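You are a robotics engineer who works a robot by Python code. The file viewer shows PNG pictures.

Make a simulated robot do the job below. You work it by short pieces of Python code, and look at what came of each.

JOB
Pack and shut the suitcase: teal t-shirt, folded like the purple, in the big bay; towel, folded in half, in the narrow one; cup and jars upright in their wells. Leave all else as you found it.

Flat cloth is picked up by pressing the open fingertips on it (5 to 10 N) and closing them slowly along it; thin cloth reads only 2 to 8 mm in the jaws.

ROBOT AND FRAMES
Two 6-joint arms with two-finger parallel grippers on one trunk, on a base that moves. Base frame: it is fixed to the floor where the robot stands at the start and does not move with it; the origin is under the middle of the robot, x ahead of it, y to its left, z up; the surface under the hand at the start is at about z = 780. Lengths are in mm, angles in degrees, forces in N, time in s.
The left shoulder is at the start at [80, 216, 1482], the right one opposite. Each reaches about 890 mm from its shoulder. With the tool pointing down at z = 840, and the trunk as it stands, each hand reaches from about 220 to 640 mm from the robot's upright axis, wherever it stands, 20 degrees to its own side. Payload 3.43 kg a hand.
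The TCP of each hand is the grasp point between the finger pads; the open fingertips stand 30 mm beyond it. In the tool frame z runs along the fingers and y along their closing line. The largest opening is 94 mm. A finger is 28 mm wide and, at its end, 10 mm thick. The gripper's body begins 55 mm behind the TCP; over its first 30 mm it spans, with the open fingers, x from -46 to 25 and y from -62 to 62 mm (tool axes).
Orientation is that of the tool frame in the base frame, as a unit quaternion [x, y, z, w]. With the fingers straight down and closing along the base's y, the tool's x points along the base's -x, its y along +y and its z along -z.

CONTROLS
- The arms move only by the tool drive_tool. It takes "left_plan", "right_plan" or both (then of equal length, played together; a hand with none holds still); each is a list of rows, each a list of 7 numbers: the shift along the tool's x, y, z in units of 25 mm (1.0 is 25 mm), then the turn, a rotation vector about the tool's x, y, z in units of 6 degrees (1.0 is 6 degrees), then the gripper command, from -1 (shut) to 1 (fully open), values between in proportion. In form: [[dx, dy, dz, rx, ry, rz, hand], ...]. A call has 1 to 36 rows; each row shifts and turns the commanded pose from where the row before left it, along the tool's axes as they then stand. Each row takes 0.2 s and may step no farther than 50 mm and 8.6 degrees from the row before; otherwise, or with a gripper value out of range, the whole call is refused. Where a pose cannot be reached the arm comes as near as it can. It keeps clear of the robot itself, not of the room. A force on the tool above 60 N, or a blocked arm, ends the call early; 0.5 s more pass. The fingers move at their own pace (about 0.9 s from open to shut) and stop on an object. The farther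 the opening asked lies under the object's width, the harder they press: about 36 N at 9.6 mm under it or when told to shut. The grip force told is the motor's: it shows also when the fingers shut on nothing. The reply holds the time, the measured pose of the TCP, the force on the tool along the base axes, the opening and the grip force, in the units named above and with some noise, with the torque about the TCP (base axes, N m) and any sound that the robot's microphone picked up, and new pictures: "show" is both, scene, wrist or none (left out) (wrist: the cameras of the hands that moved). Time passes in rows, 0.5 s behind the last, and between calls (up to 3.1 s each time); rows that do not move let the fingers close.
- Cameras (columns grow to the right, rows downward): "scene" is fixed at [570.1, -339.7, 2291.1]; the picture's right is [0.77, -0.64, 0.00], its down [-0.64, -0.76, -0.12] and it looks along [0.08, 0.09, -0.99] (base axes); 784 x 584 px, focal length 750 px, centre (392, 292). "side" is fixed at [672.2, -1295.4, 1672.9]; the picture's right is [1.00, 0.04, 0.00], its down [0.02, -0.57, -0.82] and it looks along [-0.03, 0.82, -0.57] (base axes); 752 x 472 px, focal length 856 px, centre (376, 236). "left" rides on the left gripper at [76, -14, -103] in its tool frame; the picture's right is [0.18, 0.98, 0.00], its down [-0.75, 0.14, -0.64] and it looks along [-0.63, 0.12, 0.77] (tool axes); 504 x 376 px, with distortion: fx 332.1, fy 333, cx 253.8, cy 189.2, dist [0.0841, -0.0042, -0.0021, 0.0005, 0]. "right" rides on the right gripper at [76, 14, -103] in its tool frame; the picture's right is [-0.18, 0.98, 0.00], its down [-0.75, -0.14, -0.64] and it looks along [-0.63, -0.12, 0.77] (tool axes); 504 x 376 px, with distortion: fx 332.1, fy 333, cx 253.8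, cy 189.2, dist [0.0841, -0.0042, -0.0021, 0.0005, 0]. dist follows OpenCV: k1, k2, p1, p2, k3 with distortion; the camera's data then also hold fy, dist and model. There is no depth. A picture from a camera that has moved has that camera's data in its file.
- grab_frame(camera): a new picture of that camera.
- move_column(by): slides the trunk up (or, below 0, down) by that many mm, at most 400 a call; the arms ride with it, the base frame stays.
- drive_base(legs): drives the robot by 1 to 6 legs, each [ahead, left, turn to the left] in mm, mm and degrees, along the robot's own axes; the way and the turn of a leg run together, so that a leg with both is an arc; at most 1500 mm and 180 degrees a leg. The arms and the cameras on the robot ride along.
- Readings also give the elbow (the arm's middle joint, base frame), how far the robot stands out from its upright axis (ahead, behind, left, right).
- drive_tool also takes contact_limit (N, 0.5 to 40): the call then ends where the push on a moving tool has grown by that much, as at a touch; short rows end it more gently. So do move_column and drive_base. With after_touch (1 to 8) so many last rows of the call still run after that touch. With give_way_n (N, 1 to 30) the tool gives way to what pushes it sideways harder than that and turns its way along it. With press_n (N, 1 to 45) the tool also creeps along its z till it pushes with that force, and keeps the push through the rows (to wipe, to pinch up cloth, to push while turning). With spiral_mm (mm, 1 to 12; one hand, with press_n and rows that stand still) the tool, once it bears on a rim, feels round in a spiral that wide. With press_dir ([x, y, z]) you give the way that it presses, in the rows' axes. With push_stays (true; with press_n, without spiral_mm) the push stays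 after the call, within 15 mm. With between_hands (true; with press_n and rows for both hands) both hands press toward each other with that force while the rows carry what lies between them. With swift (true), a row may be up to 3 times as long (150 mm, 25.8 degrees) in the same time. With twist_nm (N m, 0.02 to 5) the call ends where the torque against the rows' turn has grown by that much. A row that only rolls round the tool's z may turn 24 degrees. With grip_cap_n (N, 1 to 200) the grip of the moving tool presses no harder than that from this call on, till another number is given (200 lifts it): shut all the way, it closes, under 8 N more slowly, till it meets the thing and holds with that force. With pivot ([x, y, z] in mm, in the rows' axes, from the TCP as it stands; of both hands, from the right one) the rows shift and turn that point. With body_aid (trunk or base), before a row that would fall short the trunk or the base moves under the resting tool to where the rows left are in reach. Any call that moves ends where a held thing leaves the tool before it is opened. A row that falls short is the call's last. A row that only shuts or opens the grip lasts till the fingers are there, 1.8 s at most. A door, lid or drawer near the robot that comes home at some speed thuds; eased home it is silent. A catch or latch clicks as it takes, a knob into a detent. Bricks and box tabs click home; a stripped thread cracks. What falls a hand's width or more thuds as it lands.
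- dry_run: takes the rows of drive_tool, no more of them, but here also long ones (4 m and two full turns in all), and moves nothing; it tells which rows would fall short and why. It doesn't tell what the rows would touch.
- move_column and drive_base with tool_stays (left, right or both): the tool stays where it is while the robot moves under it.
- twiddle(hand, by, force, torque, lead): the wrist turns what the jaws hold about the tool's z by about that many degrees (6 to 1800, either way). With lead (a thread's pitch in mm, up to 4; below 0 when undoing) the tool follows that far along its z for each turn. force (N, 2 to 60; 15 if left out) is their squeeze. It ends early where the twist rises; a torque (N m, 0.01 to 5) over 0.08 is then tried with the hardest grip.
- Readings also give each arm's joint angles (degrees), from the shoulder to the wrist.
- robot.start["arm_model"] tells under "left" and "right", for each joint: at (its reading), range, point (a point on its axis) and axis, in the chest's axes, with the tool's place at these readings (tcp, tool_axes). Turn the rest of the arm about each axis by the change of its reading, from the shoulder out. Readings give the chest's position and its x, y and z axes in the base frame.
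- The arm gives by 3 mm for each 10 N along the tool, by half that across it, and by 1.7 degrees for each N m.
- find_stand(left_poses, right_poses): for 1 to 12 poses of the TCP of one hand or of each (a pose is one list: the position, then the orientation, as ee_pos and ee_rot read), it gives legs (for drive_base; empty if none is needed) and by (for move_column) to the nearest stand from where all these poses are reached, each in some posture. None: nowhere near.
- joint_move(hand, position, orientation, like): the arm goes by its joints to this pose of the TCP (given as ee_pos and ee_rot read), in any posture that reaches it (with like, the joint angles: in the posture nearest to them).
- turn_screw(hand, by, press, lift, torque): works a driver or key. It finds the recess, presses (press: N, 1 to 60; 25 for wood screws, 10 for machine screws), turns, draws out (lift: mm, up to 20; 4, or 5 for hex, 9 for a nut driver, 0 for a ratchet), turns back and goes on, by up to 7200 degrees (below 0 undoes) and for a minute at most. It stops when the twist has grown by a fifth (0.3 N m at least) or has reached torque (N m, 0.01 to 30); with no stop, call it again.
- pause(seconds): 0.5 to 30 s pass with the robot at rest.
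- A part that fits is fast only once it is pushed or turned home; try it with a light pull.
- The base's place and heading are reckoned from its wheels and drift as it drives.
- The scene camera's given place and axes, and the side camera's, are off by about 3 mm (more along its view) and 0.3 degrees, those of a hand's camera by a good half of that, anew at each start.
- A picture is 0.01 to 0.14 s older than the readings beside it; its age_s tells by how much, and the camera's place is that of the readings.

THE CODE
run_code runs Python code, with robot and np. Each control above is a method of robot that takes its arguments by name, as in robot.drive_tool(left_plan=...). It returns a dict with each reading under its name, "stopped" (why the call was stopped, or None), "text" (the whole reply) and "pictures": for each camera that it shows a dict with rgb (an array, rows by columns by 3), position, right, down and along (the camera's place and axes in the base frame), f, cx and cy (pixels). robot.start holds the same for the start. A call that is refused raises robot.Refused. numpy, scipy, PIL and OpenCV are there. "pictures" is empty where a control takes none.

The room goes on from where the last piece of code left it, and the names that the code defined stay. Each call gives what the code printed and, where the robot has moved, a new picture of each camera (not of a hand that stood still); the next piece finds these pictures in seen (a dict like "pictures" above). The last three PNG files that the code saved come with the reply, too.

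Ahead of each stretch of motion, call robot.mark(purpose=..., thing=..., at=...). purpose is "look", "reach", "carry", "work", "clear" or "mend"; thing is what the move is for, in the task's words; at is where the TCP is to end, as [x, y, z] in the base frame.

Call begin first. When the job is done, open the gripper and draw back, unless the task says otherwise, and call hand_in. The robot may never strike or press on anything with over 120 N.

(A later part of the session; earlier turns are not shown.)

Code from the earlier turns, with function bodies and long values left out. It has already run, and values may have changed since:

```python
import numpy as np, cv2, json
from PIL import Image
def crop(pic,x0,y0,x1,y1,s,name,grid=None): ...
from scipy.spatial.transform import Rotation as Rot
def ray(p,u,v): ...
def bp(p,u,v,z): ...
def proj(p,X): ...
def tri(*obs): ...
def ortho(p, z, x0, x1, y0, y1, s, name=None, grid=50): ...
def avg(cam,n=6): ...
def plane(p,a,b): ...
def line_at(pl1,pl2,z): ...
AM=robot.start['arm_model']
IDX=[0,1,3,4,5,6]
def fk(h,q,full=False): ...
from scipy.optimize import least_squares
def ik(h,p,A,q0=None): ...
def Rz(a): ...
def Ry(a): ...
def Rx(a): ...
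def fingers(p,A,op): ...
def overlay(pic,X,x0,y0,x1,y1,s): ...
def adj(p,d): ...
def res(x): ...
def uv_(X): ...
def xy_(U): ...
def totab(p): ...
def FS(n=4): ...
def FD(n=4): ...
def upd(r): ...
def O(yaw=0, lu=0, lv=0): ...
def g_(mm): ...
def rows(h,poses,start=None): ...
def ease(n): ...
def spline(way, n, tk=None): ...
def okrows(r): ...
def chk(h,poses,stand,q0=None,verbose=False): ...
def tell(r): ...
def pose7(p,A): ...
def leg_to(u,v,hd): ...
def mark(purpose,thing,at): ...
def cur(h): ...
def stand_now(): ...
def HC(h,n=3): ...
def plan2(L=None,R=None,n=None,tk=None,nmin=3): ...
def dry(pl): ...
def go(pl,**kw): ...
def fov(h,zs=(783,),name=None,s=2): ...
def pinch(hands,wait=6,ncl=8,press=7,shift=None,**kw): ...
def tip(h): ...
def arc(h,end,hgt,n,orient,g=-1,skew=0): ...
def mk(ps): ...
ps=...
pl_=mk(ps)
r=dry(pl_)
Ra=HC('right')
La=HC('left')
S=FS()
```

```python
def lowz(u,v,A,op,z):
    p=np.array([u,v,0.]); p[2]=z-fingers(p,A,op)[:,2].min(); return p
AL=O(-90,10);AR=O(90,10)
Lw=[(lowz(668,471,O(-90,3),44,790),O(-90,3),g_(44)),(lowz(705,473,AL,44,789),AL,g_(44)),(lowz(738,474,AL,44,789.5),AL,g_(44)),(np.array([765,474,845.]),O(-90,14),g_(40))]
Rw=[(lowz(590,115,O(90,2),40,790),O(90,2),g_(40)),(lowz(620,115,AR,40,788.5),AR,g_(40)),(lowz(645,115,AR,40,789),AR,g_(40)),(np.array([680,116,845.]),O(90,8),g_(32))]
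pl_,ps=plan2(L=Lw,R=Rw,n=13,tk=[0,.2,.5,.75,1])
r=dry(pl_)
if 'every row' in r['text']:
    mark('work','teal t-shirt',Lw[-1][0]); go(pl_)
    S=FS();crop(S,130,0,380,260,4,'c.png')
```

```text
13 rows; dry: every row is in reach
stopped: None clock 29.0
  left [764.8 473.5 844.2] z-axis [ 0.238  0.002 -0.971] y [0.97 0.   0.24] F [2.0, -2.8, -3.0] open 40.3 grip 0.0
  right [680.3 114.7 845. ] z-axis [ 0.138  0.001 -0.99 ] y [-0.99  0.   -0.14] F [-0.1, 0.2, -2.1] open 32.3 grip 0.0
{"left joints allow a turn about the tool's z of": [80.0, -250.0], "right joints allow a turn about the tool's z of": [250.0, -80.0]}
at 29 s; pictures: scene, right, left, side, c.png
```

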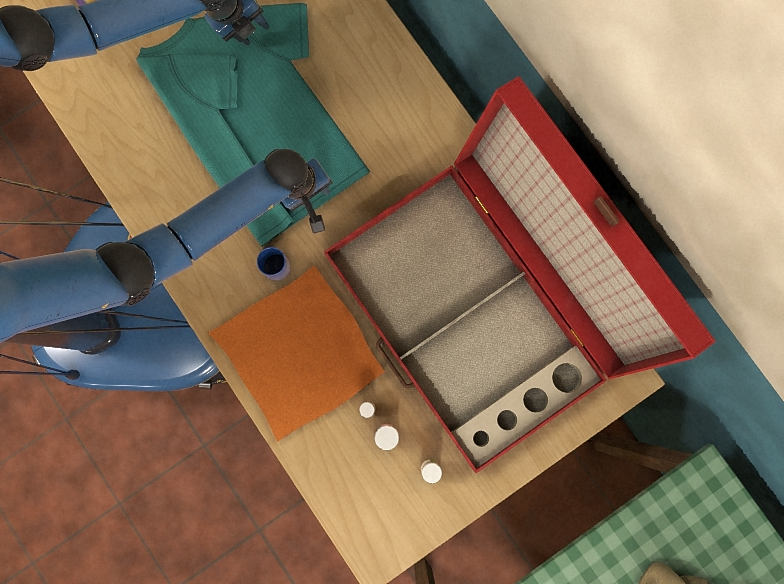

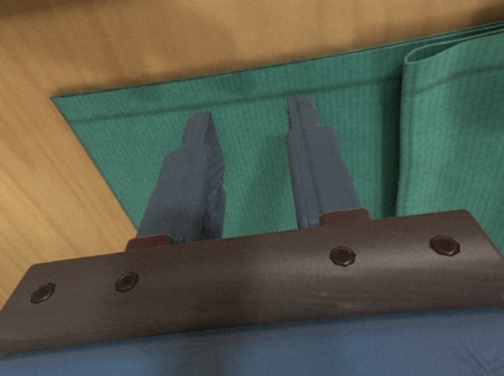

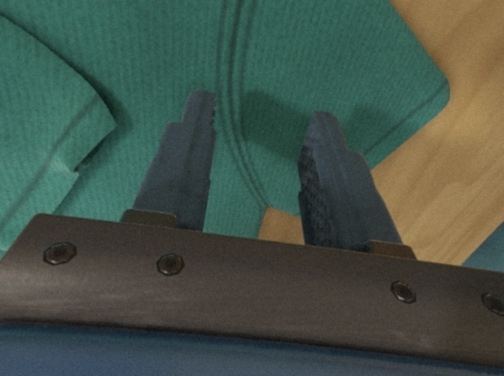

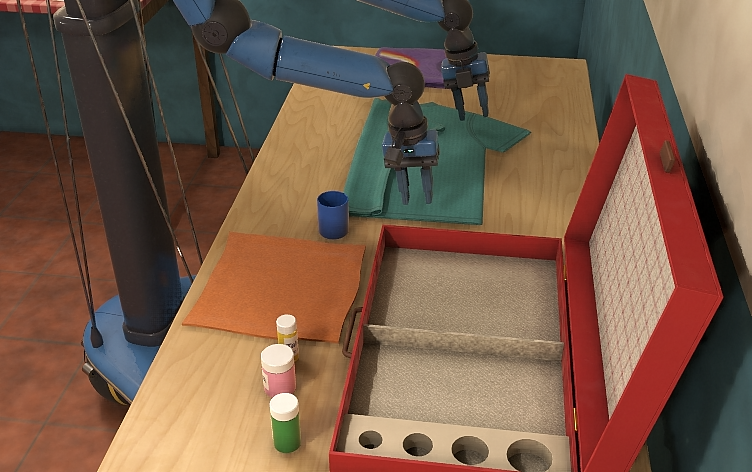

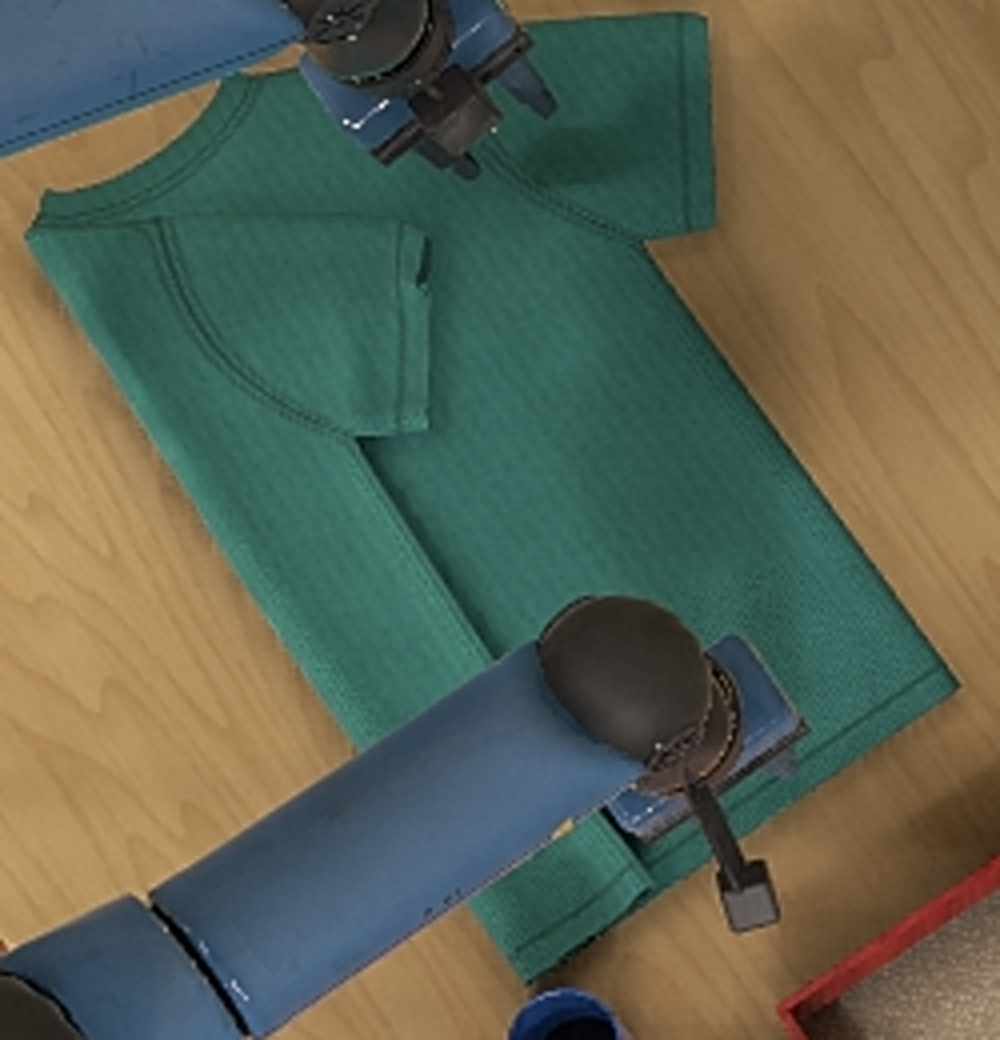

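```python
Ra=HC('right');La=HC('left')
a=ortho(S,785,480,930,60,640,1.8,'a.png')
crop(Ra,380,10,504,120,6,'b.png')
st=list(stand_now());print(st)
def ik(h,p,A,q0=None):
    m=AM[h]; q0=np.array(m['at'] if q0 is None else q0,float); rg=np.array(m['range'])[IDX].copy(); rg[2,0]=14
    def f(x):
        q=np.zeros(7); q[IDX]=x; T,B=fk(h,q)
        return np.r_[T-p,200*Rot.from_matrix(A@B.T).as_rotvec()]
    best=None
    for s in (q0[IDX],np.r_[q0[0],10,80,0,-80,q0[6]],np.r_[0,10,80,0,-80,0]):
        r=least_squares(f,np.clip(s,rg[:,0]+1.1,rg[:,1]-1.1),bounds=(rg[:,0]+1,rg[:,1]-1))
        if best is None or r.cost<best.cost-1e-6: best=r
        if best.cost<.1: break
    q=np.zeros(7); q[IDX]=best.x; return q,np.linalg.norm(best.fun)
for cz in (1300,1285,1270):
    st[3]=cz; print(cz)
    L=[cur('left'),((868,474,830),O(-90)),((868,474,808),O(-90)),((840,474,885),O(-90,10)),((730,474,930),O(-90,22)),((620,474,885),O(-90,33)),((565,474,825),O(-90,40)),((500,474,825),O(-90,10))]
    R=[cur('right'),((783,117,830),O(90)),((783,117,808),O(90)),((720,117,850),O(90,22)),((665,117,825),O(90,40)),((610,117,820),O(90,0))]
    print([ (round(e),round(q[3]),round(q[5]),round(p[3][2])) for e,q,p in chk('left',L,st)],'\n',[(round(e),round(q[3]),round(q[5]),round(p[3][2])) for e,q,p in chk('right',R,st)])
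```

```text
[143.8559957766912, 299.7924761925804, -5.995341527249618, 1481.4]
1300
[(0, 89, -96, 973), (0, 29, -82, 1115), (2, 15, -73, 1141), (0, 70, -97, 1030), (0, 111, -105, 960), (0, 129, -86, 937), (0, 127, -61, 959), (0, 131, -101, 947)] 
 [(0, 94, -104, 966), (0, 53, -94, 1050), (0, 48, -90, 1052), (0, 95, -89, 962), (0, 108, -65, 936), (0, 100, -110, 950)]
1285
[(0, 91, -98, 959), (0, 34, -87, 1091), (0, 25, -80, 1106), (0, 72, -99, 1018), (0, 112, -107, 948), (0, 131, -89, 922), (0, 130, -64, 944), (0, 133, -104, 931)] 
 [(0, 96, -106, 952), (0, 56, -97, 1034), (0, 52, -93, 1035), (0, 97, -91, 948), (0, 110, -68, 922), (0, 102, -113, 936)]
1270
[(0, 93, -101, 946), (0, 39, -90, 1072), (0, 32, -85, 1079), (0, 74, -101, 1006), (0, 114, -110, 937), (0, 133, -92, 906), (0, 132, -67, 928), (0, 135, -107, 914)] 
 [(0, 98, -109, 939), (0, 59, -99, 1020), (0, 55, -96, 1019), (0, 99, -94, 935), (0, 112, -71, 907), (5, 104, -114, 921)]
at 29 s; pictures: a.png, b.png
```

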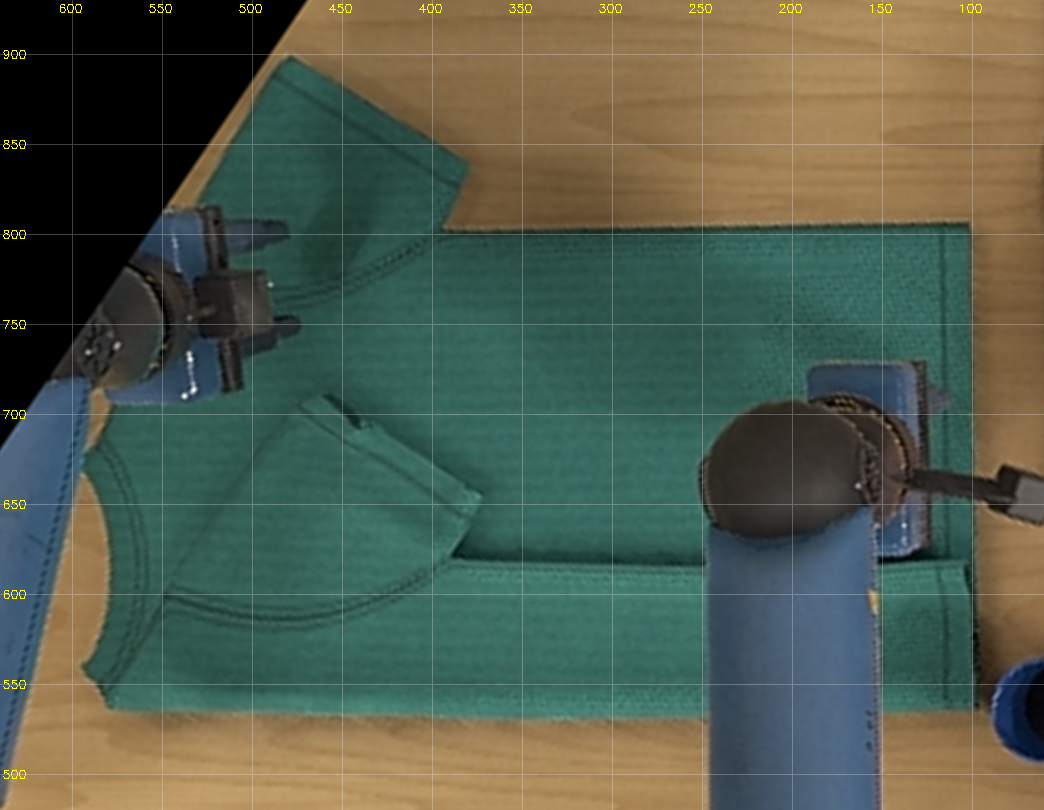

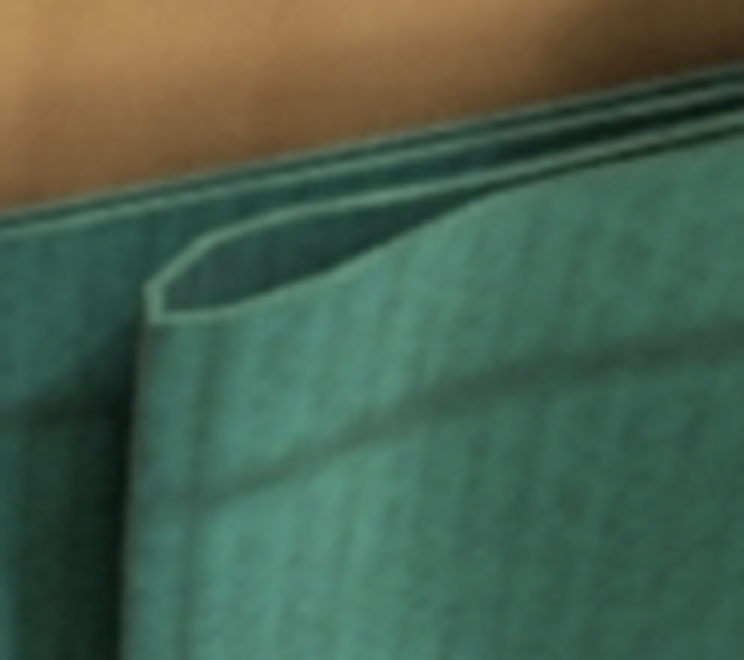

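```python
mark('reach','teal t-shirt',(867,473,812))
r=tell(robot.move_column(by=-202,tool_stays='both')); print(stand_now())
pl_,ps=plan2(L=[((835,473,840),O(-90,4),g_(40)),((866,473,822),O(-90),g_(40))],R=[((760,117,838),O(90,2),g_(32)),((784,117,822),O(90),g_(32))],n=7)
r=dry(pl_)
if 'every row' in r['text']:
    go(pl_)
    La,a=fov('left');Ra,b=fov('right')
    Image.fromarray(np.vstack([a[:480],b[:480]])).save('a.png')
```

```text
stopped: None clock 32.5
  left [765.  474.  845.4] z-axis [ 0.238  0.002 -0.971] y [0.97 0.   0.24] F [1.5, -2.1, -1.0] open 40.3 grip 0.0
  right [680.6 115.4 845.6] z-axis [ 0.141  0.001 -0.99 ] y [-0.99  0.   -0.14] F [0.2, -1.6, -2.9] open 32.3 grip 0.1
(144.04528296671165, 299.9115155125304, -5.995341527249618, 1280.9)
7 rows; dry: every row is in reach
stopped: None clock 34.4
  left [866.  472.8 821.4] z-axis [ 0.004 -0.004 -1.   ] y [1. 0. 0.] F [1.6, -0.8, -1.5] open 40.3 grip 0.1
  right [783.4 116.  821.4] z-axis [-0.003 -0.003 -1.   ] y [-1.  0.  0.] F [0.1, 0.2, -1.1] open 32.3 grip 0.1
{"left joints allow a turn about the tool's z of": [80.0, -260.0], "right joints allow a turn about the tool's z of": [250.0, -80.0]}
at 34 s; pictures: scene, right, left, side, a.png
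```

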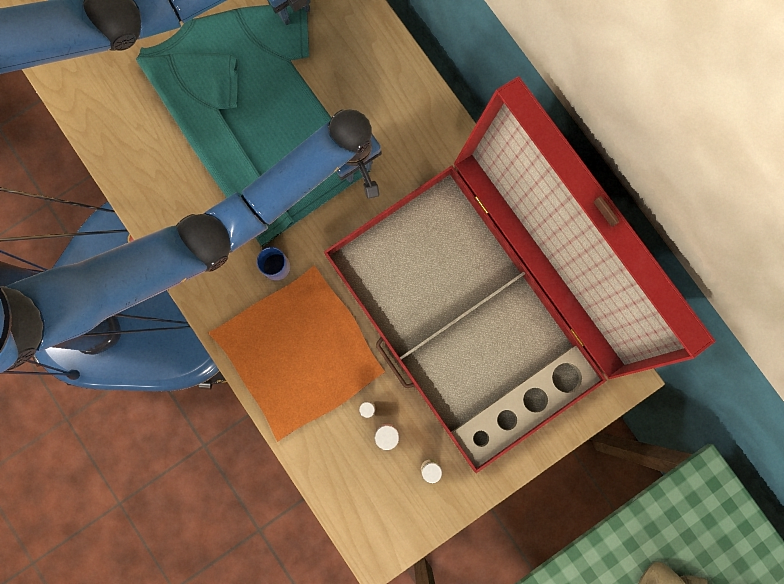

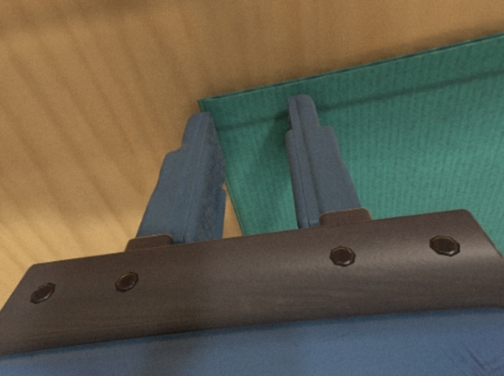

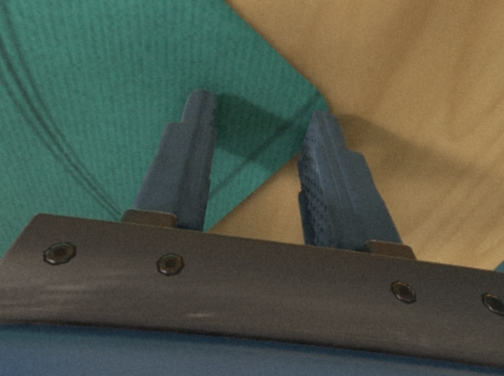

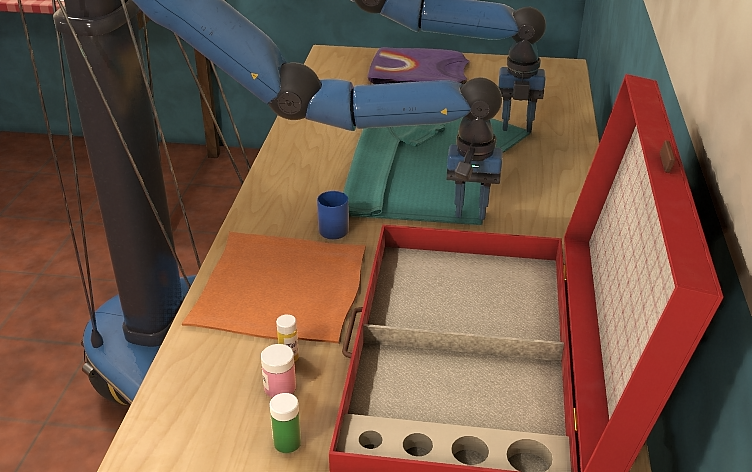

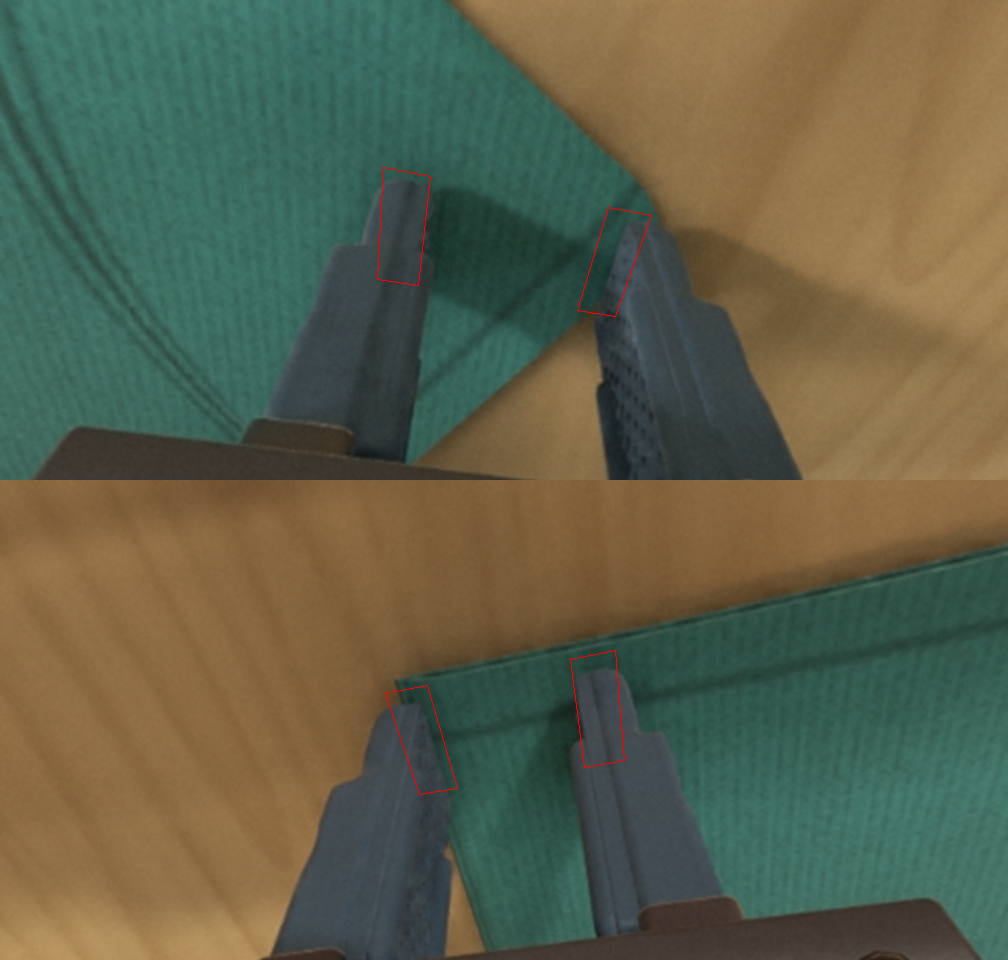

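```python
go(plan2(L=[((866,476,813.5),O(-90),g_(40))],R=[((783.5,117,813.5),O(90),g_(32))],n=2)[0])
mark('work','teal t-shirt',(851,476,812))
r=pinch(['left','right'],wait=5,ncl=10,shift={'left':(-15,0,0),'right':(-12,0,0)})
S=FS();a=ortho(S,785,480,930,60,640,1.8,'a.png')
```

```text
stopped: None clock 35.1
  left [866.6 476.6 814.3] z-axis [-0.001  0.001 -1.   ] y [ 1.  0. -0.] F [1.4, -0.1, 0.1] open 40.3 grip 0.0
  right [783.7 117.3 813.3] z-axis [-0.001 -0.004 -1.   ] y [-1.  0.  0.] F [0.1, -2.1, 1.0] open 32.3 grip 0.1
{"left joints allow a turn about the tool's z of": [80.0, -260.0], "right joints allow a turn about the tool's z of": [250.0, -80.0]}
stopped: None clock 38.9
  left [852.5 476.2 812.3] z-axis [ 0.006  0.003 -1.   ] y [1.   0.   0.01] F [4.0, -1.5, 8.7] open 4.9 grip 8.9
  right [772.5 117.8 812.3] z-axis [ 0.01  -0.001 -1.   ] y [-1.    0.   -0.01] F [4.6, -0.4, 6.3] open 4.9 grip 7.8
{'left_mean force': [4.69, -1.98, 6.72], 'right_mean force': [4.25, -0.53, 6.04], "left joints allow a turn about the tool's z of": [80.0, -260.0], "right joints allow a turn about the tool's z of": [250.0, -80.0]}
at 39 s; pictures: scene, right, left, side, a.png
```

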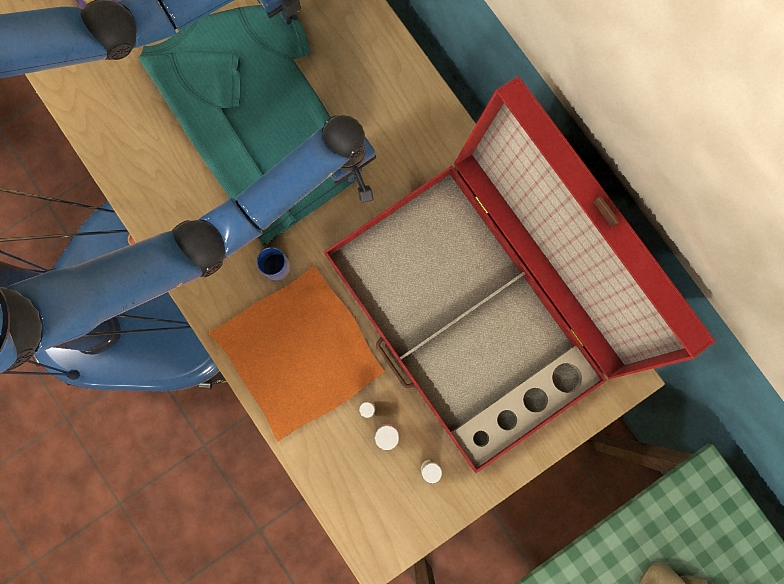

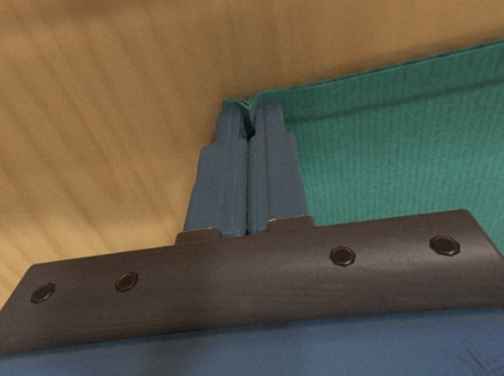

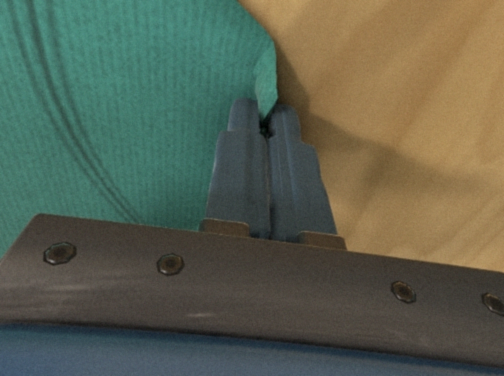

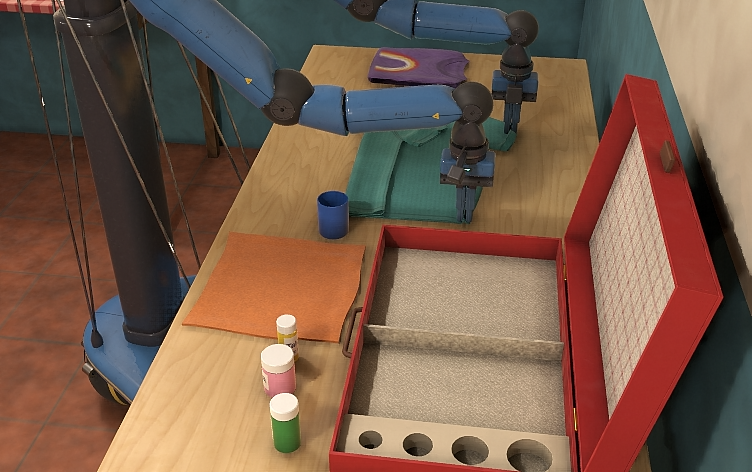

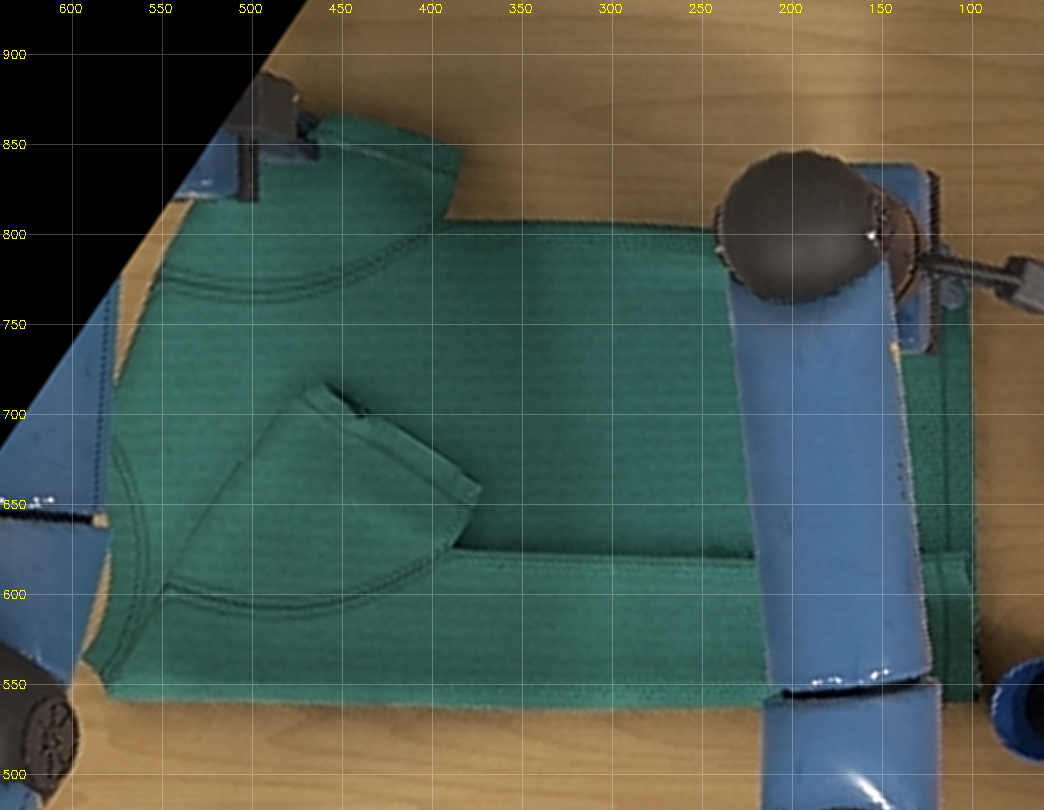

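```python
ps={'left':arc('left',(629,476,801),92,18,lambda s:O(-90,38*s)),'right':arc('right',(700,117.5,797),31,18,lambda s:O(90,38*s))}
pl_=mk(ps); r=dry(pl_)
if 'every row' in r['text']:
    mark('work','teal t-shirt',ps['left'][-1][0]); go(pl_)
    S=FS();D=FD()
    a=ortho(S,787,450,850,60,640,1.4); b=ortho(D,787,450,850,60,640,1.4)
    Image.fromarray(np.hstack([a,b])).save('a.png')
```

```text
18 rows; dry: every row is in reach
stopped: None clock 43.0
  left [609.1 476.5 821.7] z-axis [ 0.612 -0.003 -0.791] y [0.79 0.   0.61] F [1.0, -2.0, 0.0] open 4.6 grip 8.3
  right [680.7 117.9 816.9] z-axis [ 0.608 -0.001 -0.794] y [-0.79 -0.   -0.61] F [-0.4, 0.4, -0.6] open 4.9 grip 7.3
{"left joints allow a turn about the tool's z of": [90.0, -250.0], "right joints allow a turn about the tool's z of": [250.0, -80.0]}
at 43 s; pictures: scene, right, left, side, a.png
```

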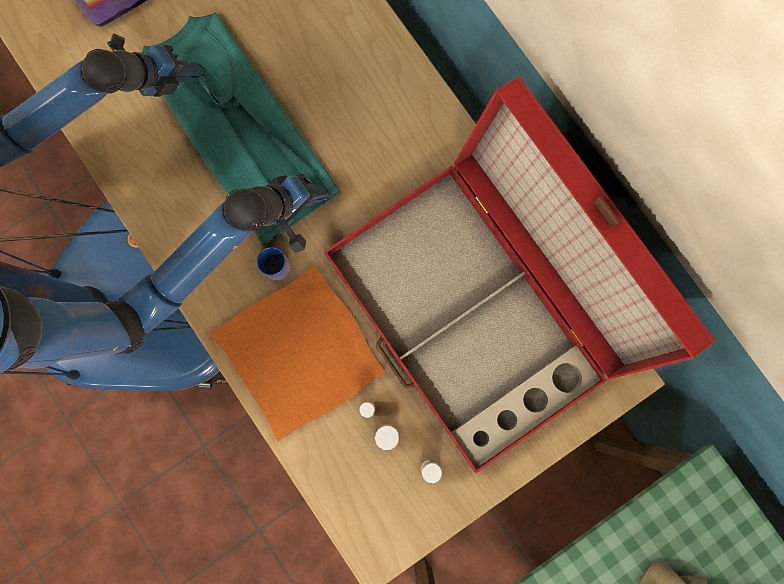

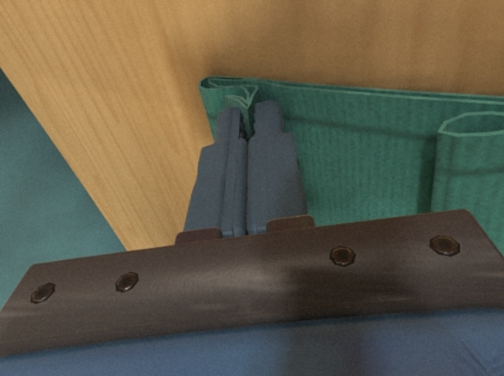

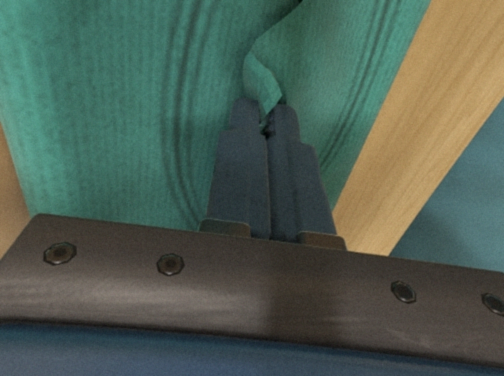

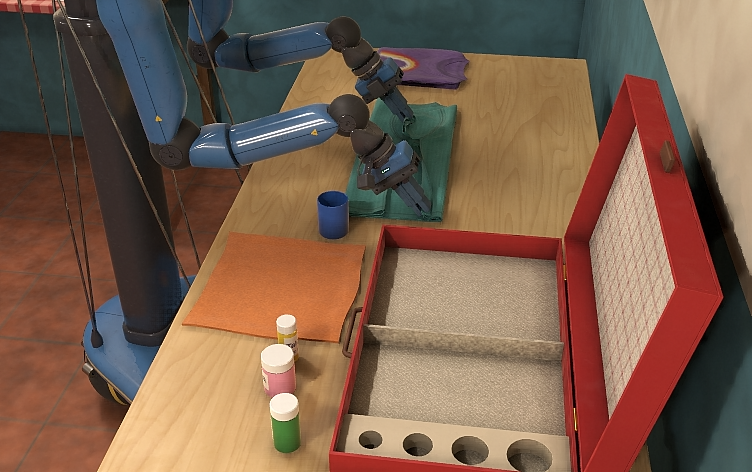

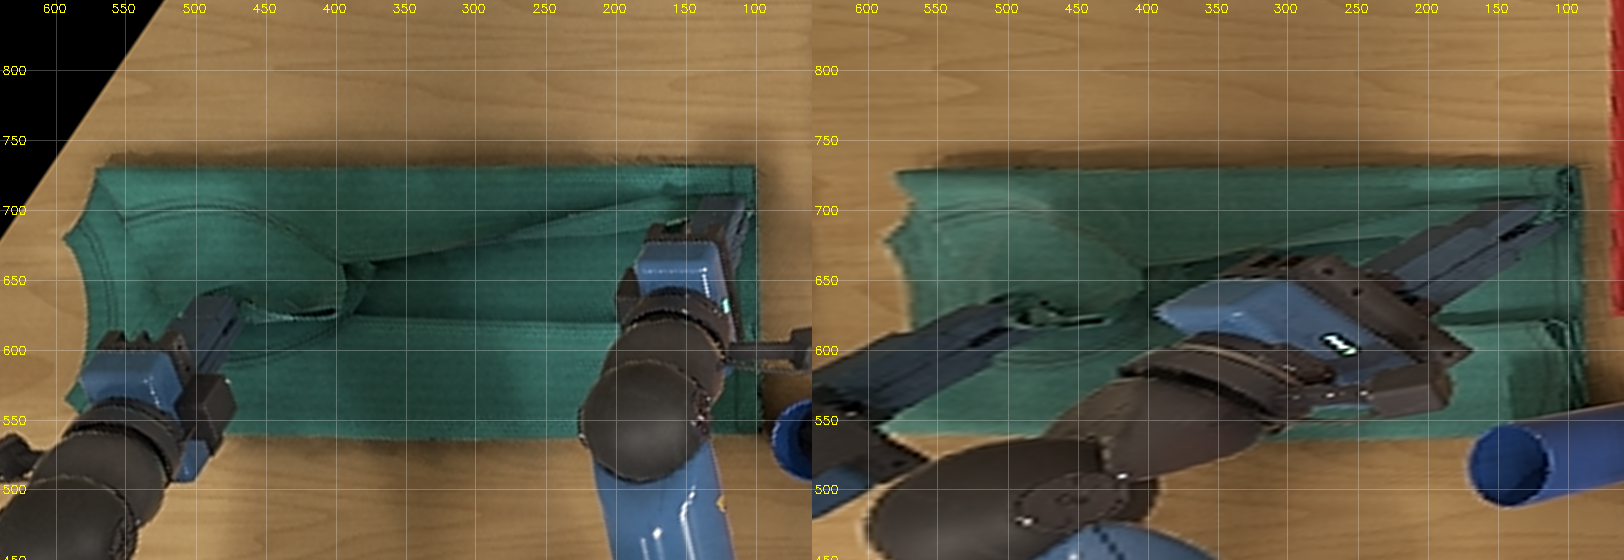

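```python
def spheres(h,p,A,pp,op=40):
    S_=[]
    def seg(a,b,r,n):
        for t in np.linspace(0,1,n): S_.append([*(a+(b-a)*t),r])
    seg(pp[1],pp[3],56,8); seg(pp[3],pp[4],46,3); seg(pp[4],pp[5],42,7); S_.append([*pp[5],48]); seg(pp[5],p-120*A[:,2],42,4)
    for y in(-44,-15,15,44):
        for z in(-72,-100): S_.append([*(p+A@[0,y,z]),27])
    for y in(-12,12): S_.append([*(p+A@[-30,y,-85]),22])
    sy=-14 if h=='left' else 14
    S_.append([*(p+A@[84,sy,-112]),22]); S_.append([*(p+A@[55,sy/2,-120]),12])
    for s in(-1,1):
        for z in(20,0,-20,-40): S_.append([*(p+A@[0,s*(op/2+7),z]),15])
    return np.array(S_)
def pair(Lp,Rp,st,show=True):
    a=chk('left',Lp,st);b=chk('right',Rp,st); out=[]
    for (pL,AL,*_),(pR,AR,*_),(e1,q1,p1),(e2,q2,p2) in zip(Lp,Rp,a,b):
        s1=spheres('left',np.asarray(pL,float),AL,p1);s2=spheres('right',np.asarray(pR,float),AR,p2)
        d=np.linalg.norm(s1[:,None,:3]-s2[None,:,:3],axis=2)-s1[:,None,3]-s2[None,:,3]
        out.append((round(e1),round(e2),round(d.min()),round(q1[3]),round(q2[3]),round(q1[5]),round(q2[5]),round(q1[6]),round(q2[6])))
    if show:
        for o in out: print('   err %d %d clear %d elbow %d %d pitch %d %d roll %d %d'%o)
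    return out
def TP(t,A): return (np.asarray(t,float)-30*A[:,2],A)
st=list(stand_now())
for cz in (1340,1380):
    st[3]=cz; print(cz)
    Lp=[TP((706,122,782),O(0,12)),TP((706,190,900),O(0,15,8)),TP((706,345,960),O(0,18,16)),TP((706,480,900),O(0,12,24)),TP((706,550,800),O(0,8,30)),TP((706,590,800),O(0,8,20))]
    Rp=[TP((562,122,782),O(0,20)),TP((562,190,900),O(0,25,0)),TP((562,345,960),O(0,30,-5)),TP((562,480,900),O(0,30,-12)),TP((562,550,800),O(0,28,-18)),TP((562,590,800),O(0,28,-22))]
    pair(Lp,Rp,st)
    print(' fold-edge pinch')
    pair([TP((700,365,782),O(0,l)) for l in(0,0,0)],[TP((568,365,782),O(0,l)) for l in(20,30,40)],st)
```

```text
1340
   err 0 0 clear 0 elbow 48 112 pitch -77 -81 roll 44 9
   err 0 0 clear 4 elbow 90 128 pitch -98 -99 roll 34 20
   err 0 0 clear -5 elbow 114 123 pitch -108 -104 roll 17 36
   err 0 0 clear -20 elbow 103 100 pitch -108 -87 roll -2 49
   err 0 0 clear 1 elbow 79 75 pitch -99 -64 roll -18 55
   err 0 0 clear -13 elbow 82 67 pitch -99 -58 roll -19 56
 fold-edge pinch
   err 0 0 clear -28 elbow 78 92 pitch -98 -85 roll 17 44
   err 0 0 clear -16 elbow 78 93 pitch -98 -78 roll 17 50
   err 0 0 clear -2 elbow 78 93 pitch -98 -70 roll 17 58
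1380
   err 0 0 clear 0 elbow 33 105 pitch -66 -74 roll 46 9
   err 0 0 clear 4 elbow 85 123 pitch -91 -91 roll 34 21
   err 0 0 clear 0 elbow 110 119 pitch -101 -97 roll 16 38
   err 0 0 clear -14 elbow 99 95 pitch -102 -81 roll -5 51
   err 0 0 clear 11 elbow 71 66 pitch -92 -57 roll -22 58
   err 0 0 clear -6 elbow 75 58 pitch -92 -50 roll -22 59
 fold-edge pinch
   err 0 0 clear -28 elbow 70 84 pitch -90 -78 roll 17 46
   err 0 0 clear -11 elbow 70 86 pitch -90 -71 roll 17 53
   err 0 0 clear 17 elbow 70 85 pitch -90 -64 roll 17 62
at 43 s; pictures: none, as the robot has not moved
```

```python
def OL(yaw,lean,lv=0,lu=0):
    # lean about the closing axis, toward the side away from the camera
    return Ry(-lu)@Rx(-lv)@O(yaw)@Ry(lean)
print((O(-165)@Ry(10))[:,2].round(2))
st=list(stand_now())
for cz in (1310,1340):
    st[3]=cz; print(cz)
    Lp=[TP((706,122,782),OL(-168,8)),TP((706,190,900),O(-168,15,8)),TP((706,345,960),O(-165,20,16)),TP((706,480,900),O(-160,12,24)),TP((706,550,800),O(-155,5,30)),TP((706,590,800),O(-152,5,20))]
    Rp=[TP((564,122,782),O(0,15)),TP((564,190,900),O(0,25,0)),TP((564,345,960),O(0,32,-5)),TP((564,480,900),O(0,32,-12)),TP((564,550,800),O(0,28,-15)),TP((564,590,800),O(0,28,-22))]
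    pair(Lp,Rp,st)
    print(' fold-edge pinch')
    pair([TP((700,365,782),O(-180,l)) for l in(0,0,-10,-10,-15)],[TP((568,365,782),O(0,l)) for l in(30,40,20,30,25)],st)
for cz in (1380,1420):
    st[3]=cz; print(cz,' fold-edge pinch')
    pair([TP((700,365,782),O(-180,l)) for l in(0,0,-10,-10,-15)],[TP((568,365,782),O(0,l)) for l in(30,40,20,30,25)],st)
```

```text
[ 0.17  0.04 -0.98]
1310
   err 0 0 clear 21 elbow 48 115 pitch -84 -93 roll -125 8
   err 0 0 clear 10 elbow 93 132 pitch -102 -105 roll -134 19
   err 0 0 clear -8 elbow 117 126 pitch -111 -107 roll -147 34
   err 0 0 clear -23 elbow 107 104 pitch -112 -90 roll -159 47
   err 0 0 clear -17 elbow 82 78 pitch -105 -72 roll -169 56
   err 0 0 clear -22 elbow 85 73 pitch -105 -63 roll -168 55
 fold-edge pinch
   err 0 0 clear -16 elbow 83 99 pitch -103 -83 roll -163 48
   err 0 0 clear -9 elbow 83 99 pitch -103 -75 roll -163 55
   err 0 0 clear -20 elbow 72 96 pitch -108 -90 roll -163 43
   err 0 0 clear -13 elbow 72 99 pitch -108 -83 roll -163 48
   err 0 0 clear -15 elbow 65 98 pitch -110 -87 roll -164 45
1340
   err 0 0 clear 24 elbow 39 110 pitch -77 -88 roll -124 8
   err 0 0 clear 16 elbow 90 128 pitch -98 -99 roll -134 20
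   err 0 0 clear -3 elbow 115 123 pitch -106 -102 roll -148 36
   err 0 0 clear -21 elbow 103 100 pitch -108 -85 roll -162 49
   err 3 0 clear -6 elbow 77 72 pitch -101 -66 roll -171 57
   err 0 0 clear -14 elbow 80 67 pitch -101 -58 roll -170 56
 fold-edge pinch
   err 0 0 clear -16 elbow 78 93 pitch -98 -78 roll -163 50
   err 0 0 clear -2 elbow 78 93 pitch -98 -70 roll -163 58
   err 0 0 clear -19 elbow 66 92 pitch -103 -85 roll -164 44
   err 0 0 clear -7 elbow 66 93 pitch -103 -78 roll -164 50
   err 0 0 clear -8 elbow 59 93 pitch -104 -81 roll -164 47
1380  fold-edge pinch
   err 0 0 clear -11 elbow 70 86 pitch -90 -71 roll -163 53
   err 0 0 clear 17 elbow 70 85 pitch -90 -64 roll -163 62
   err 0 0 clear -14 elbow 57 84 pitch -95 -78 roll -164 46
   err 0 0 clear 12 elbow 57 86 pitch -95 -71 roll -164 53
   err 0 0 clear 15 elbow 48 85 pitch -96 -75 roll -165 49
1420  fold-edge pinch
   err 0 0 clear 5 elbow 61 77 pitch -82 -64 roll -163 56
   err 0 0 clear 37 elbow 61 76 pitch -82 -58 roll -163 67
   err 0 0 clear 6 elbow 45 76 pitch -85 -71 roll -165 48
   err 0 0 clear 39 elbow 45 77 pitch -85 -64 roll -165 56
   err 0 0 clear 49 elbow 32 77 pitch -84 -68 roll -166 52
at 43 s; pictures: none, as the robot has not moved
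```

```python
st=list(stand_now())
for cz in (1281,1320):
    st[3]=cz; print(cz)
    pair([TP((712,122,783),OL(-170,0))]*3,[TP((561,122,783),O(0,l)) for l in(0,5,10)],st)
    Lp=[TP((712,138,783),OL(-170,0)),TP((712,170,825),O(-170,4,3)),TP((712,240,855),O(-168,8,8))]
    Rp=[TP((561,138,783),O(0,6)),TP((561,170,825),O(0,20,0)),TP((561,240,855),O(0,34,-3))]
    print(' A');pair(Lp,Rp,st)
for cz in (1400,1420,1440):
    st[3]=cz; print(cz)
    Lp=[TP((712,345,975),O(-165,10,14)),TP((712,460,930),O(-160,5,22)),TP((712,530,802),O(-155,0,28)),TP((712,590,800),O(-152,0,15))]
    Rp=[TP((561,345,975),O(0,40,-5)),TP((561,460,930),O(0,40,-8)),TP((561,530,802),O(0,35,-5)),TP((561,590,800),O(0,35,-15))]
    pair(Lp,Rp,st)
# cup height from the hand-camera views
def fitcirc(pic,uvs,z):
    X=np.array([bp(pic,u,v,z)[:2] for u,v in uvs]); A=np.c_[2*X,np.ones(len(X))]; s=np.linalg.lstsq(A,(X**2).sum(1),rcond=None)[0]; r=np.sqrt(s[2]+s[0]**2+s[1]**2)
    return s[:2].round(1),round(r,1),round(float(np.std(np.linalg.norm(X-s[:2],axis=1))),2)
```

```text
1281
   err 0 1 clear 7 elbow 43 111 pitch -90 -114 roll -131 7
   err 0 0 clear 20 elbow 43 114 pitch -90 -110 roll -131 7
   err 0 0 clear 32 elbow 43 117 pitch -90 -104 roll -131 7
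 A
   err 0 0 clear 19 elbow 49 114 pitch -92 -109 roll -132 10
   err 0 0 clear 31 elbow 71 126 pitch -101 -101 roll -134 16
   err 0 0 clear 19 elbow 91 130 pitch -106 -90 roll -139 28
1320
   err 0 0 clear 9 elbow 30 105 pitch -80 -107 roll -131 7
   err 0 0 clear 23 elbow 30 109 pitch -80 -103 roll -131 7
   err 0 0 clear 36 elbow 30 112 pitch -80 -97 roll -131 8
 A
   err 0 0 clear 20 elbow 38 109 pitch -83 -102 roll -132 10
   err 0 0 clear 45 elbow 65 121 pitch -95 -94 roll -134 17
   err 0 0 clear 29 elbow 87 124 pitch -100 -83 roll -139 30
1400
   err 0 0 clear -2 elbow 103 120 pitch -108 -86 roll -148 42
   err 0 0 clear -14 elbow 95 98 pitch -107 -78 roll -158 54
   err 3 0 clear -7 elbow 62 56 pitch -92 -62 roll -171 72
   err 0 0 clear -5 elbow 65 46 pitch -92 -48 roll -169 73
1420
   err 0 0 clear 1 elbow 101 117 pitch -104 -83 roll -148 44
   err 0 0 clear -8 elbow 92 95 pitch -104 -75 roll -160 56
   err 8 0 clear 10 elbow 58 50 pitch -88 -58 roll -171 75
   err 0 0 clear 12 elbow 60 37 pitch -88 -43 roll -170 78
1440
   err 0 0 clear 6 elbow 98 114 pitch -101 -80 roll -149 45
   err 0 0 clear -6 elbow 89 92 pitch -101 -72 roll -161 58
   err 14 0 clear 26 elbow 53 42 pitch -85 -53 roll -171 78
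   err 1 0 clear 31 elbow 54 23 pitch -83 -36 roll -171 86
at 43 s; pictures: none, as the robot has not moved
```

```python
import itertools,time
t0=time.time()
def scan(vv,z,sts,Ls,Rs,uL=712,uR=561):
    for st in sts:
        LL=[(l,TP((uL,vv,z),O(*l))) for l in Ls]; RR=[(l,TP((uR,vv,z),O(*l))) for l in Rs]
        a=chk('left',[x[1] for x in LL],st);b=chk('right',[x[1] for x in RR],st)
        print('v',vv,'z',z,'stand',st)
        for (l,(pL,AL)),(e1,q1,p1) in zip(LL,a):
            s1=spheres('left',pL,AL,p1); row=[]
            for (r_,(pR,AR)),(e2,q2,p2) in zip(RR,b):
                s2=spheres('right',pR,AR,p2); d=np.linalg.norm(s1[:,None,:3]-s2[None,:,:3],axis=2)-s1[:,None,3]-s2[None,:,3]
                row.append('  x ' if max(e1,e2)>1 else '%4d'%d.min())
            print('   ',l,' '.join(row))
Rs=[(0,15,-30),(0,15,-45),(0,30,-15),(0,30,-30),(0,40,0),(0,40,-15),(0,25,0)]
print(Rs)
Ls=[(-150,0,0),(-150,0,15),(-150,0,30)]
sts=[(144,300,-6,1340),(144,300,-6,1400),(144,480,-6,1400),(144,480,-6,1440)]
scan(345,960,sts,[(-160,10,0),(-160,10,15)],Rs);scan(460,920,sts,Ls,Rs);scan(540,800,sts,Ls,Rs)
print(time.time()-t0)
```

```text
[(0, 15, -30), (0, 15, -45), (0, 30, -15), (0, 30, -30), (0, 40, 0), (0, 40, -15), (0, 25, 0)]
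v 345 z 960 stand (144, 300, -6, 1340)
    (-160, 10, 0)   x    x    x    x    x    x    x 
    (-160, 10, 15)   x    x    x    x    x    x    x 
v 345 z 960 stand (144, 300, -6, 1400)
    (-160, 10, 0)   10   38  -13   14  -32   -6  -44
    (-160, 10, 15)   45   73   20   48   -8   22  -10
v 345 z 960 stand (144, 480, -6, 1400)
    (-160, 10, 0)   59   70   51   75   35   63   19
    (-160, 10, 15)   75   87   80  101   63   90   48
v 345 z 960 stand (144, 480, -6, 1440)
    (-160, 10, 0)   64   70   61   85   51   76   33
    (-160, 10, 15)   75   87   88  101   74  101   56
v 460 z 920 stand (144, 300, -6, 1340)
    (-150, 0, 0)   x    x    x    x    x    x    x 
    (-150, 0, 15)   x    x    x    x    x    x    x 
    (-150, 0, 30)   x    x    x    x    x    x    x 
v 460 z 920 stand (144, 300, -6, 1400)
    (-150, 0, 0)  -17   12  -29   -9  -62  -19  -56
    (-150, 0, 15)   11   38  -14   14  -44   -6  -37
    (-150, 0, 30)   35   64    9   37  -28   10  -23
v 460 z 920 stand (144, 480, -6, 1400)
    (-150, 0, 0)   49   75   30   57   25   45    1
    (-150, 0, 15)   78  105   57   83   39   66   23
    (-150, 0, 30)  108  114   84  111   60   89   51
v 460 z 920 stand (144, 480, -6, 1440)
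    (-150, 0, 0)   61   89   45   73   40   60   16
    (-150, 0, 15)   89  105   67   97   54   78   37
    (-150, 0, 30)  109  114   93  115   70  100   60
v 540 z 800 stand (144, 300, -6, 1340)
    (-150, 0, 0)   -5   17  -52    3  -70  -49  -70
    (-150, 0, 15)    6   37  -26   15  -70  -33  -76
    (-150, 0, 30)   26   57  -12   33  -61  -12  -57
v 540 z 800 stand (144, 300, -6, 1400)
    (-150, 0, 0)   14   53  -26   28  -19   -1  -56
    (-150, 0, 15)   42   68   -5   51  -11   11  -52
    (-150, 0, 30)   57   88   19   68    2   33  -35
v 540 z 800 stand (144, 480, -6, 1400)
    (-150, 0, 0)   67   89   51   81   28   74  -11
    (-150, 0, 15)   88  105   72   98   42   85   14
    (-150, 0, 30)  109  114   88  115   60   99   42
v 540 z 800 stand (144, 480, -6, 1440)
    (-150, 0, 0)   80   89   63  106   54   89    4
    (-150, 0, 15)   93  105   87  115   65  109   24
    (-150, 0, 30)  109  114  110  115   83  118   49
1.4236021041870117
at 43 s; pictures: none, as the robot has not moved
```

```python
Lw=[(np.array([622,476,830.]),O(-90,22),g_(22)),(lowz(632,475,O(-90,3),44,799),O(-90,3),g_(44)),(lowz(620,474,O(-90,2),44,794.5),O(-90,2),g_(44)),(lowz(580,474,O(-90,2),44,794),O(-90,2),g_(40)),(lowz(552,474,O(-90,3),36,794.5),O(-90,3),g_(36)),(np.array([545,455,860.]),O(-100,14),g_(36))]
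Rw=[(np.array([694,117.5,825.]),O(90,22),g_(18)),(lowz(705,117.5,O(90,0),36,794),O(90,0),g_(36)),(lowz(697,117.5,O(90,0),36,790),O(90,0),g_(36)),(lowz(668,117.5,O(90,0),30,788.5),O(90,0),g_(30)),(lowz(648,117.5,O(90,1),24,790),O(90,1),g_(24)),(np.array([630,120,850.]),O(80,10),g_(30))]
pl_,ps=plan2(L=Lw,R=Rw,n=20,tk=[0,.14,.36,.47,.68,.82,1])
print(okrows(pl_['left_plan']),okrows(pl_['right_plan']))
for h in ps: print(h,[(round(p[0]),round(fingers(p,A,(g+1)*47)[:,2].min())) for p,A,g in ps[h]])
r=dry(pl_)
```

```text
True True
left [(612, 792), (615, 793), (618, 794), (622, 794), (625, 795), (628, 795), (631, 797), (632, 799), (625, 796), (616, 794), (603, 794), (590, 794), (577, 794), (563, 794), (553, 794), (549, 796), (547, 802), (546, 810), (545, 818), (545, 824)]
right [(683, 788), (686, 789), (690, 790), (694, 790), (697, 790), (701, 791), (704, 792), (705, 794), (701, 791), (694, 790), (685, 789), (675, 789), (666, 788), (657, 789), (649, 790), (643, 792), (638, 798), (634, 804), (632, 811), (630, 816)]
20 rows; dry: every row is in reach
at 43 s; pictures: scene, side
```

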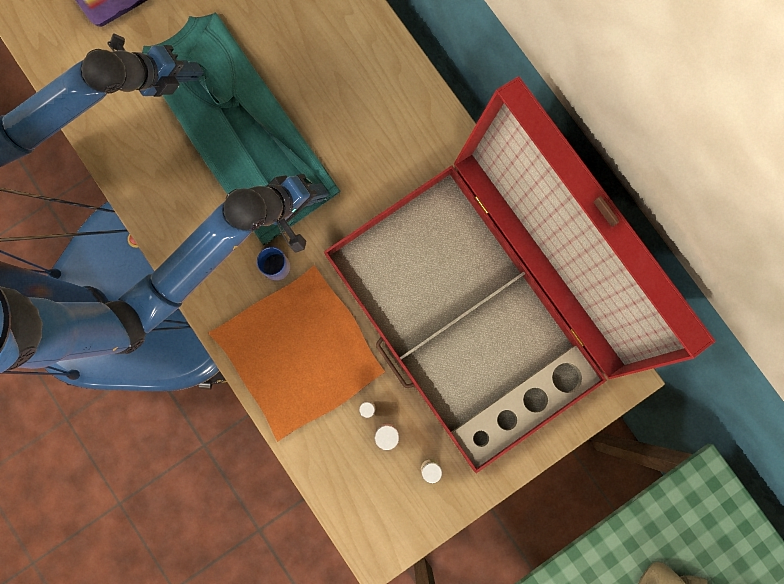

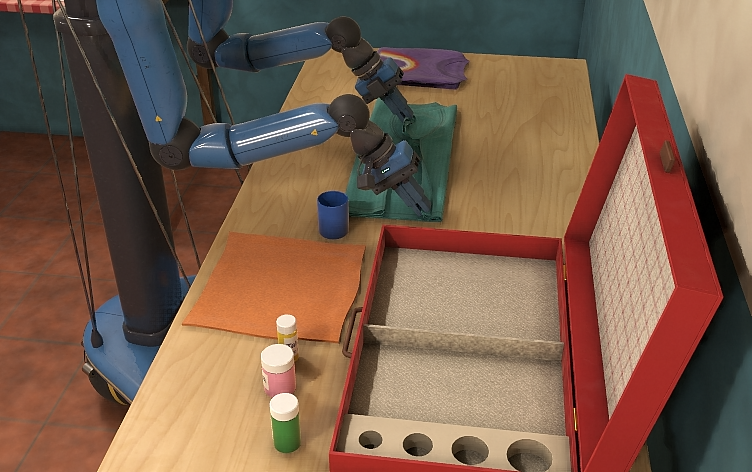

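```python
mark('work','teal t-shirt',Lw[-1][0]); go(pl_)
S=FS();D=FD()
a=ortho(S,787,450,850,60,640,1.4); b=ortho(D,787,450,850,60,640,1.4)
Image.fromarray(np.hstack([a,b])).save('a.png')
```

```text
stopped: None clock 47.4
  left [545.  454.6 859.6] z-axis [ 0.242  0.007 -0.97 ] y [ 0.96 -0.18  0.24] F [2.5, -0.2, -0.2] open 34.6 grip 0.1
  right [629.8 119.4 850.2] z-axis [ 0.175  0.002 -0.985] y [-0.97  0.17 -0.17] F [0.5, -0.4, -3.2] open 29.6 grip 0.0
{"left joints allow a turn about the tool's z of": [80.0, -260.0], "right joints allow a turn about the tool's z of": [240.0, -90.0]}
at 47 s; pictures: scene, right, left, side, a.png
```

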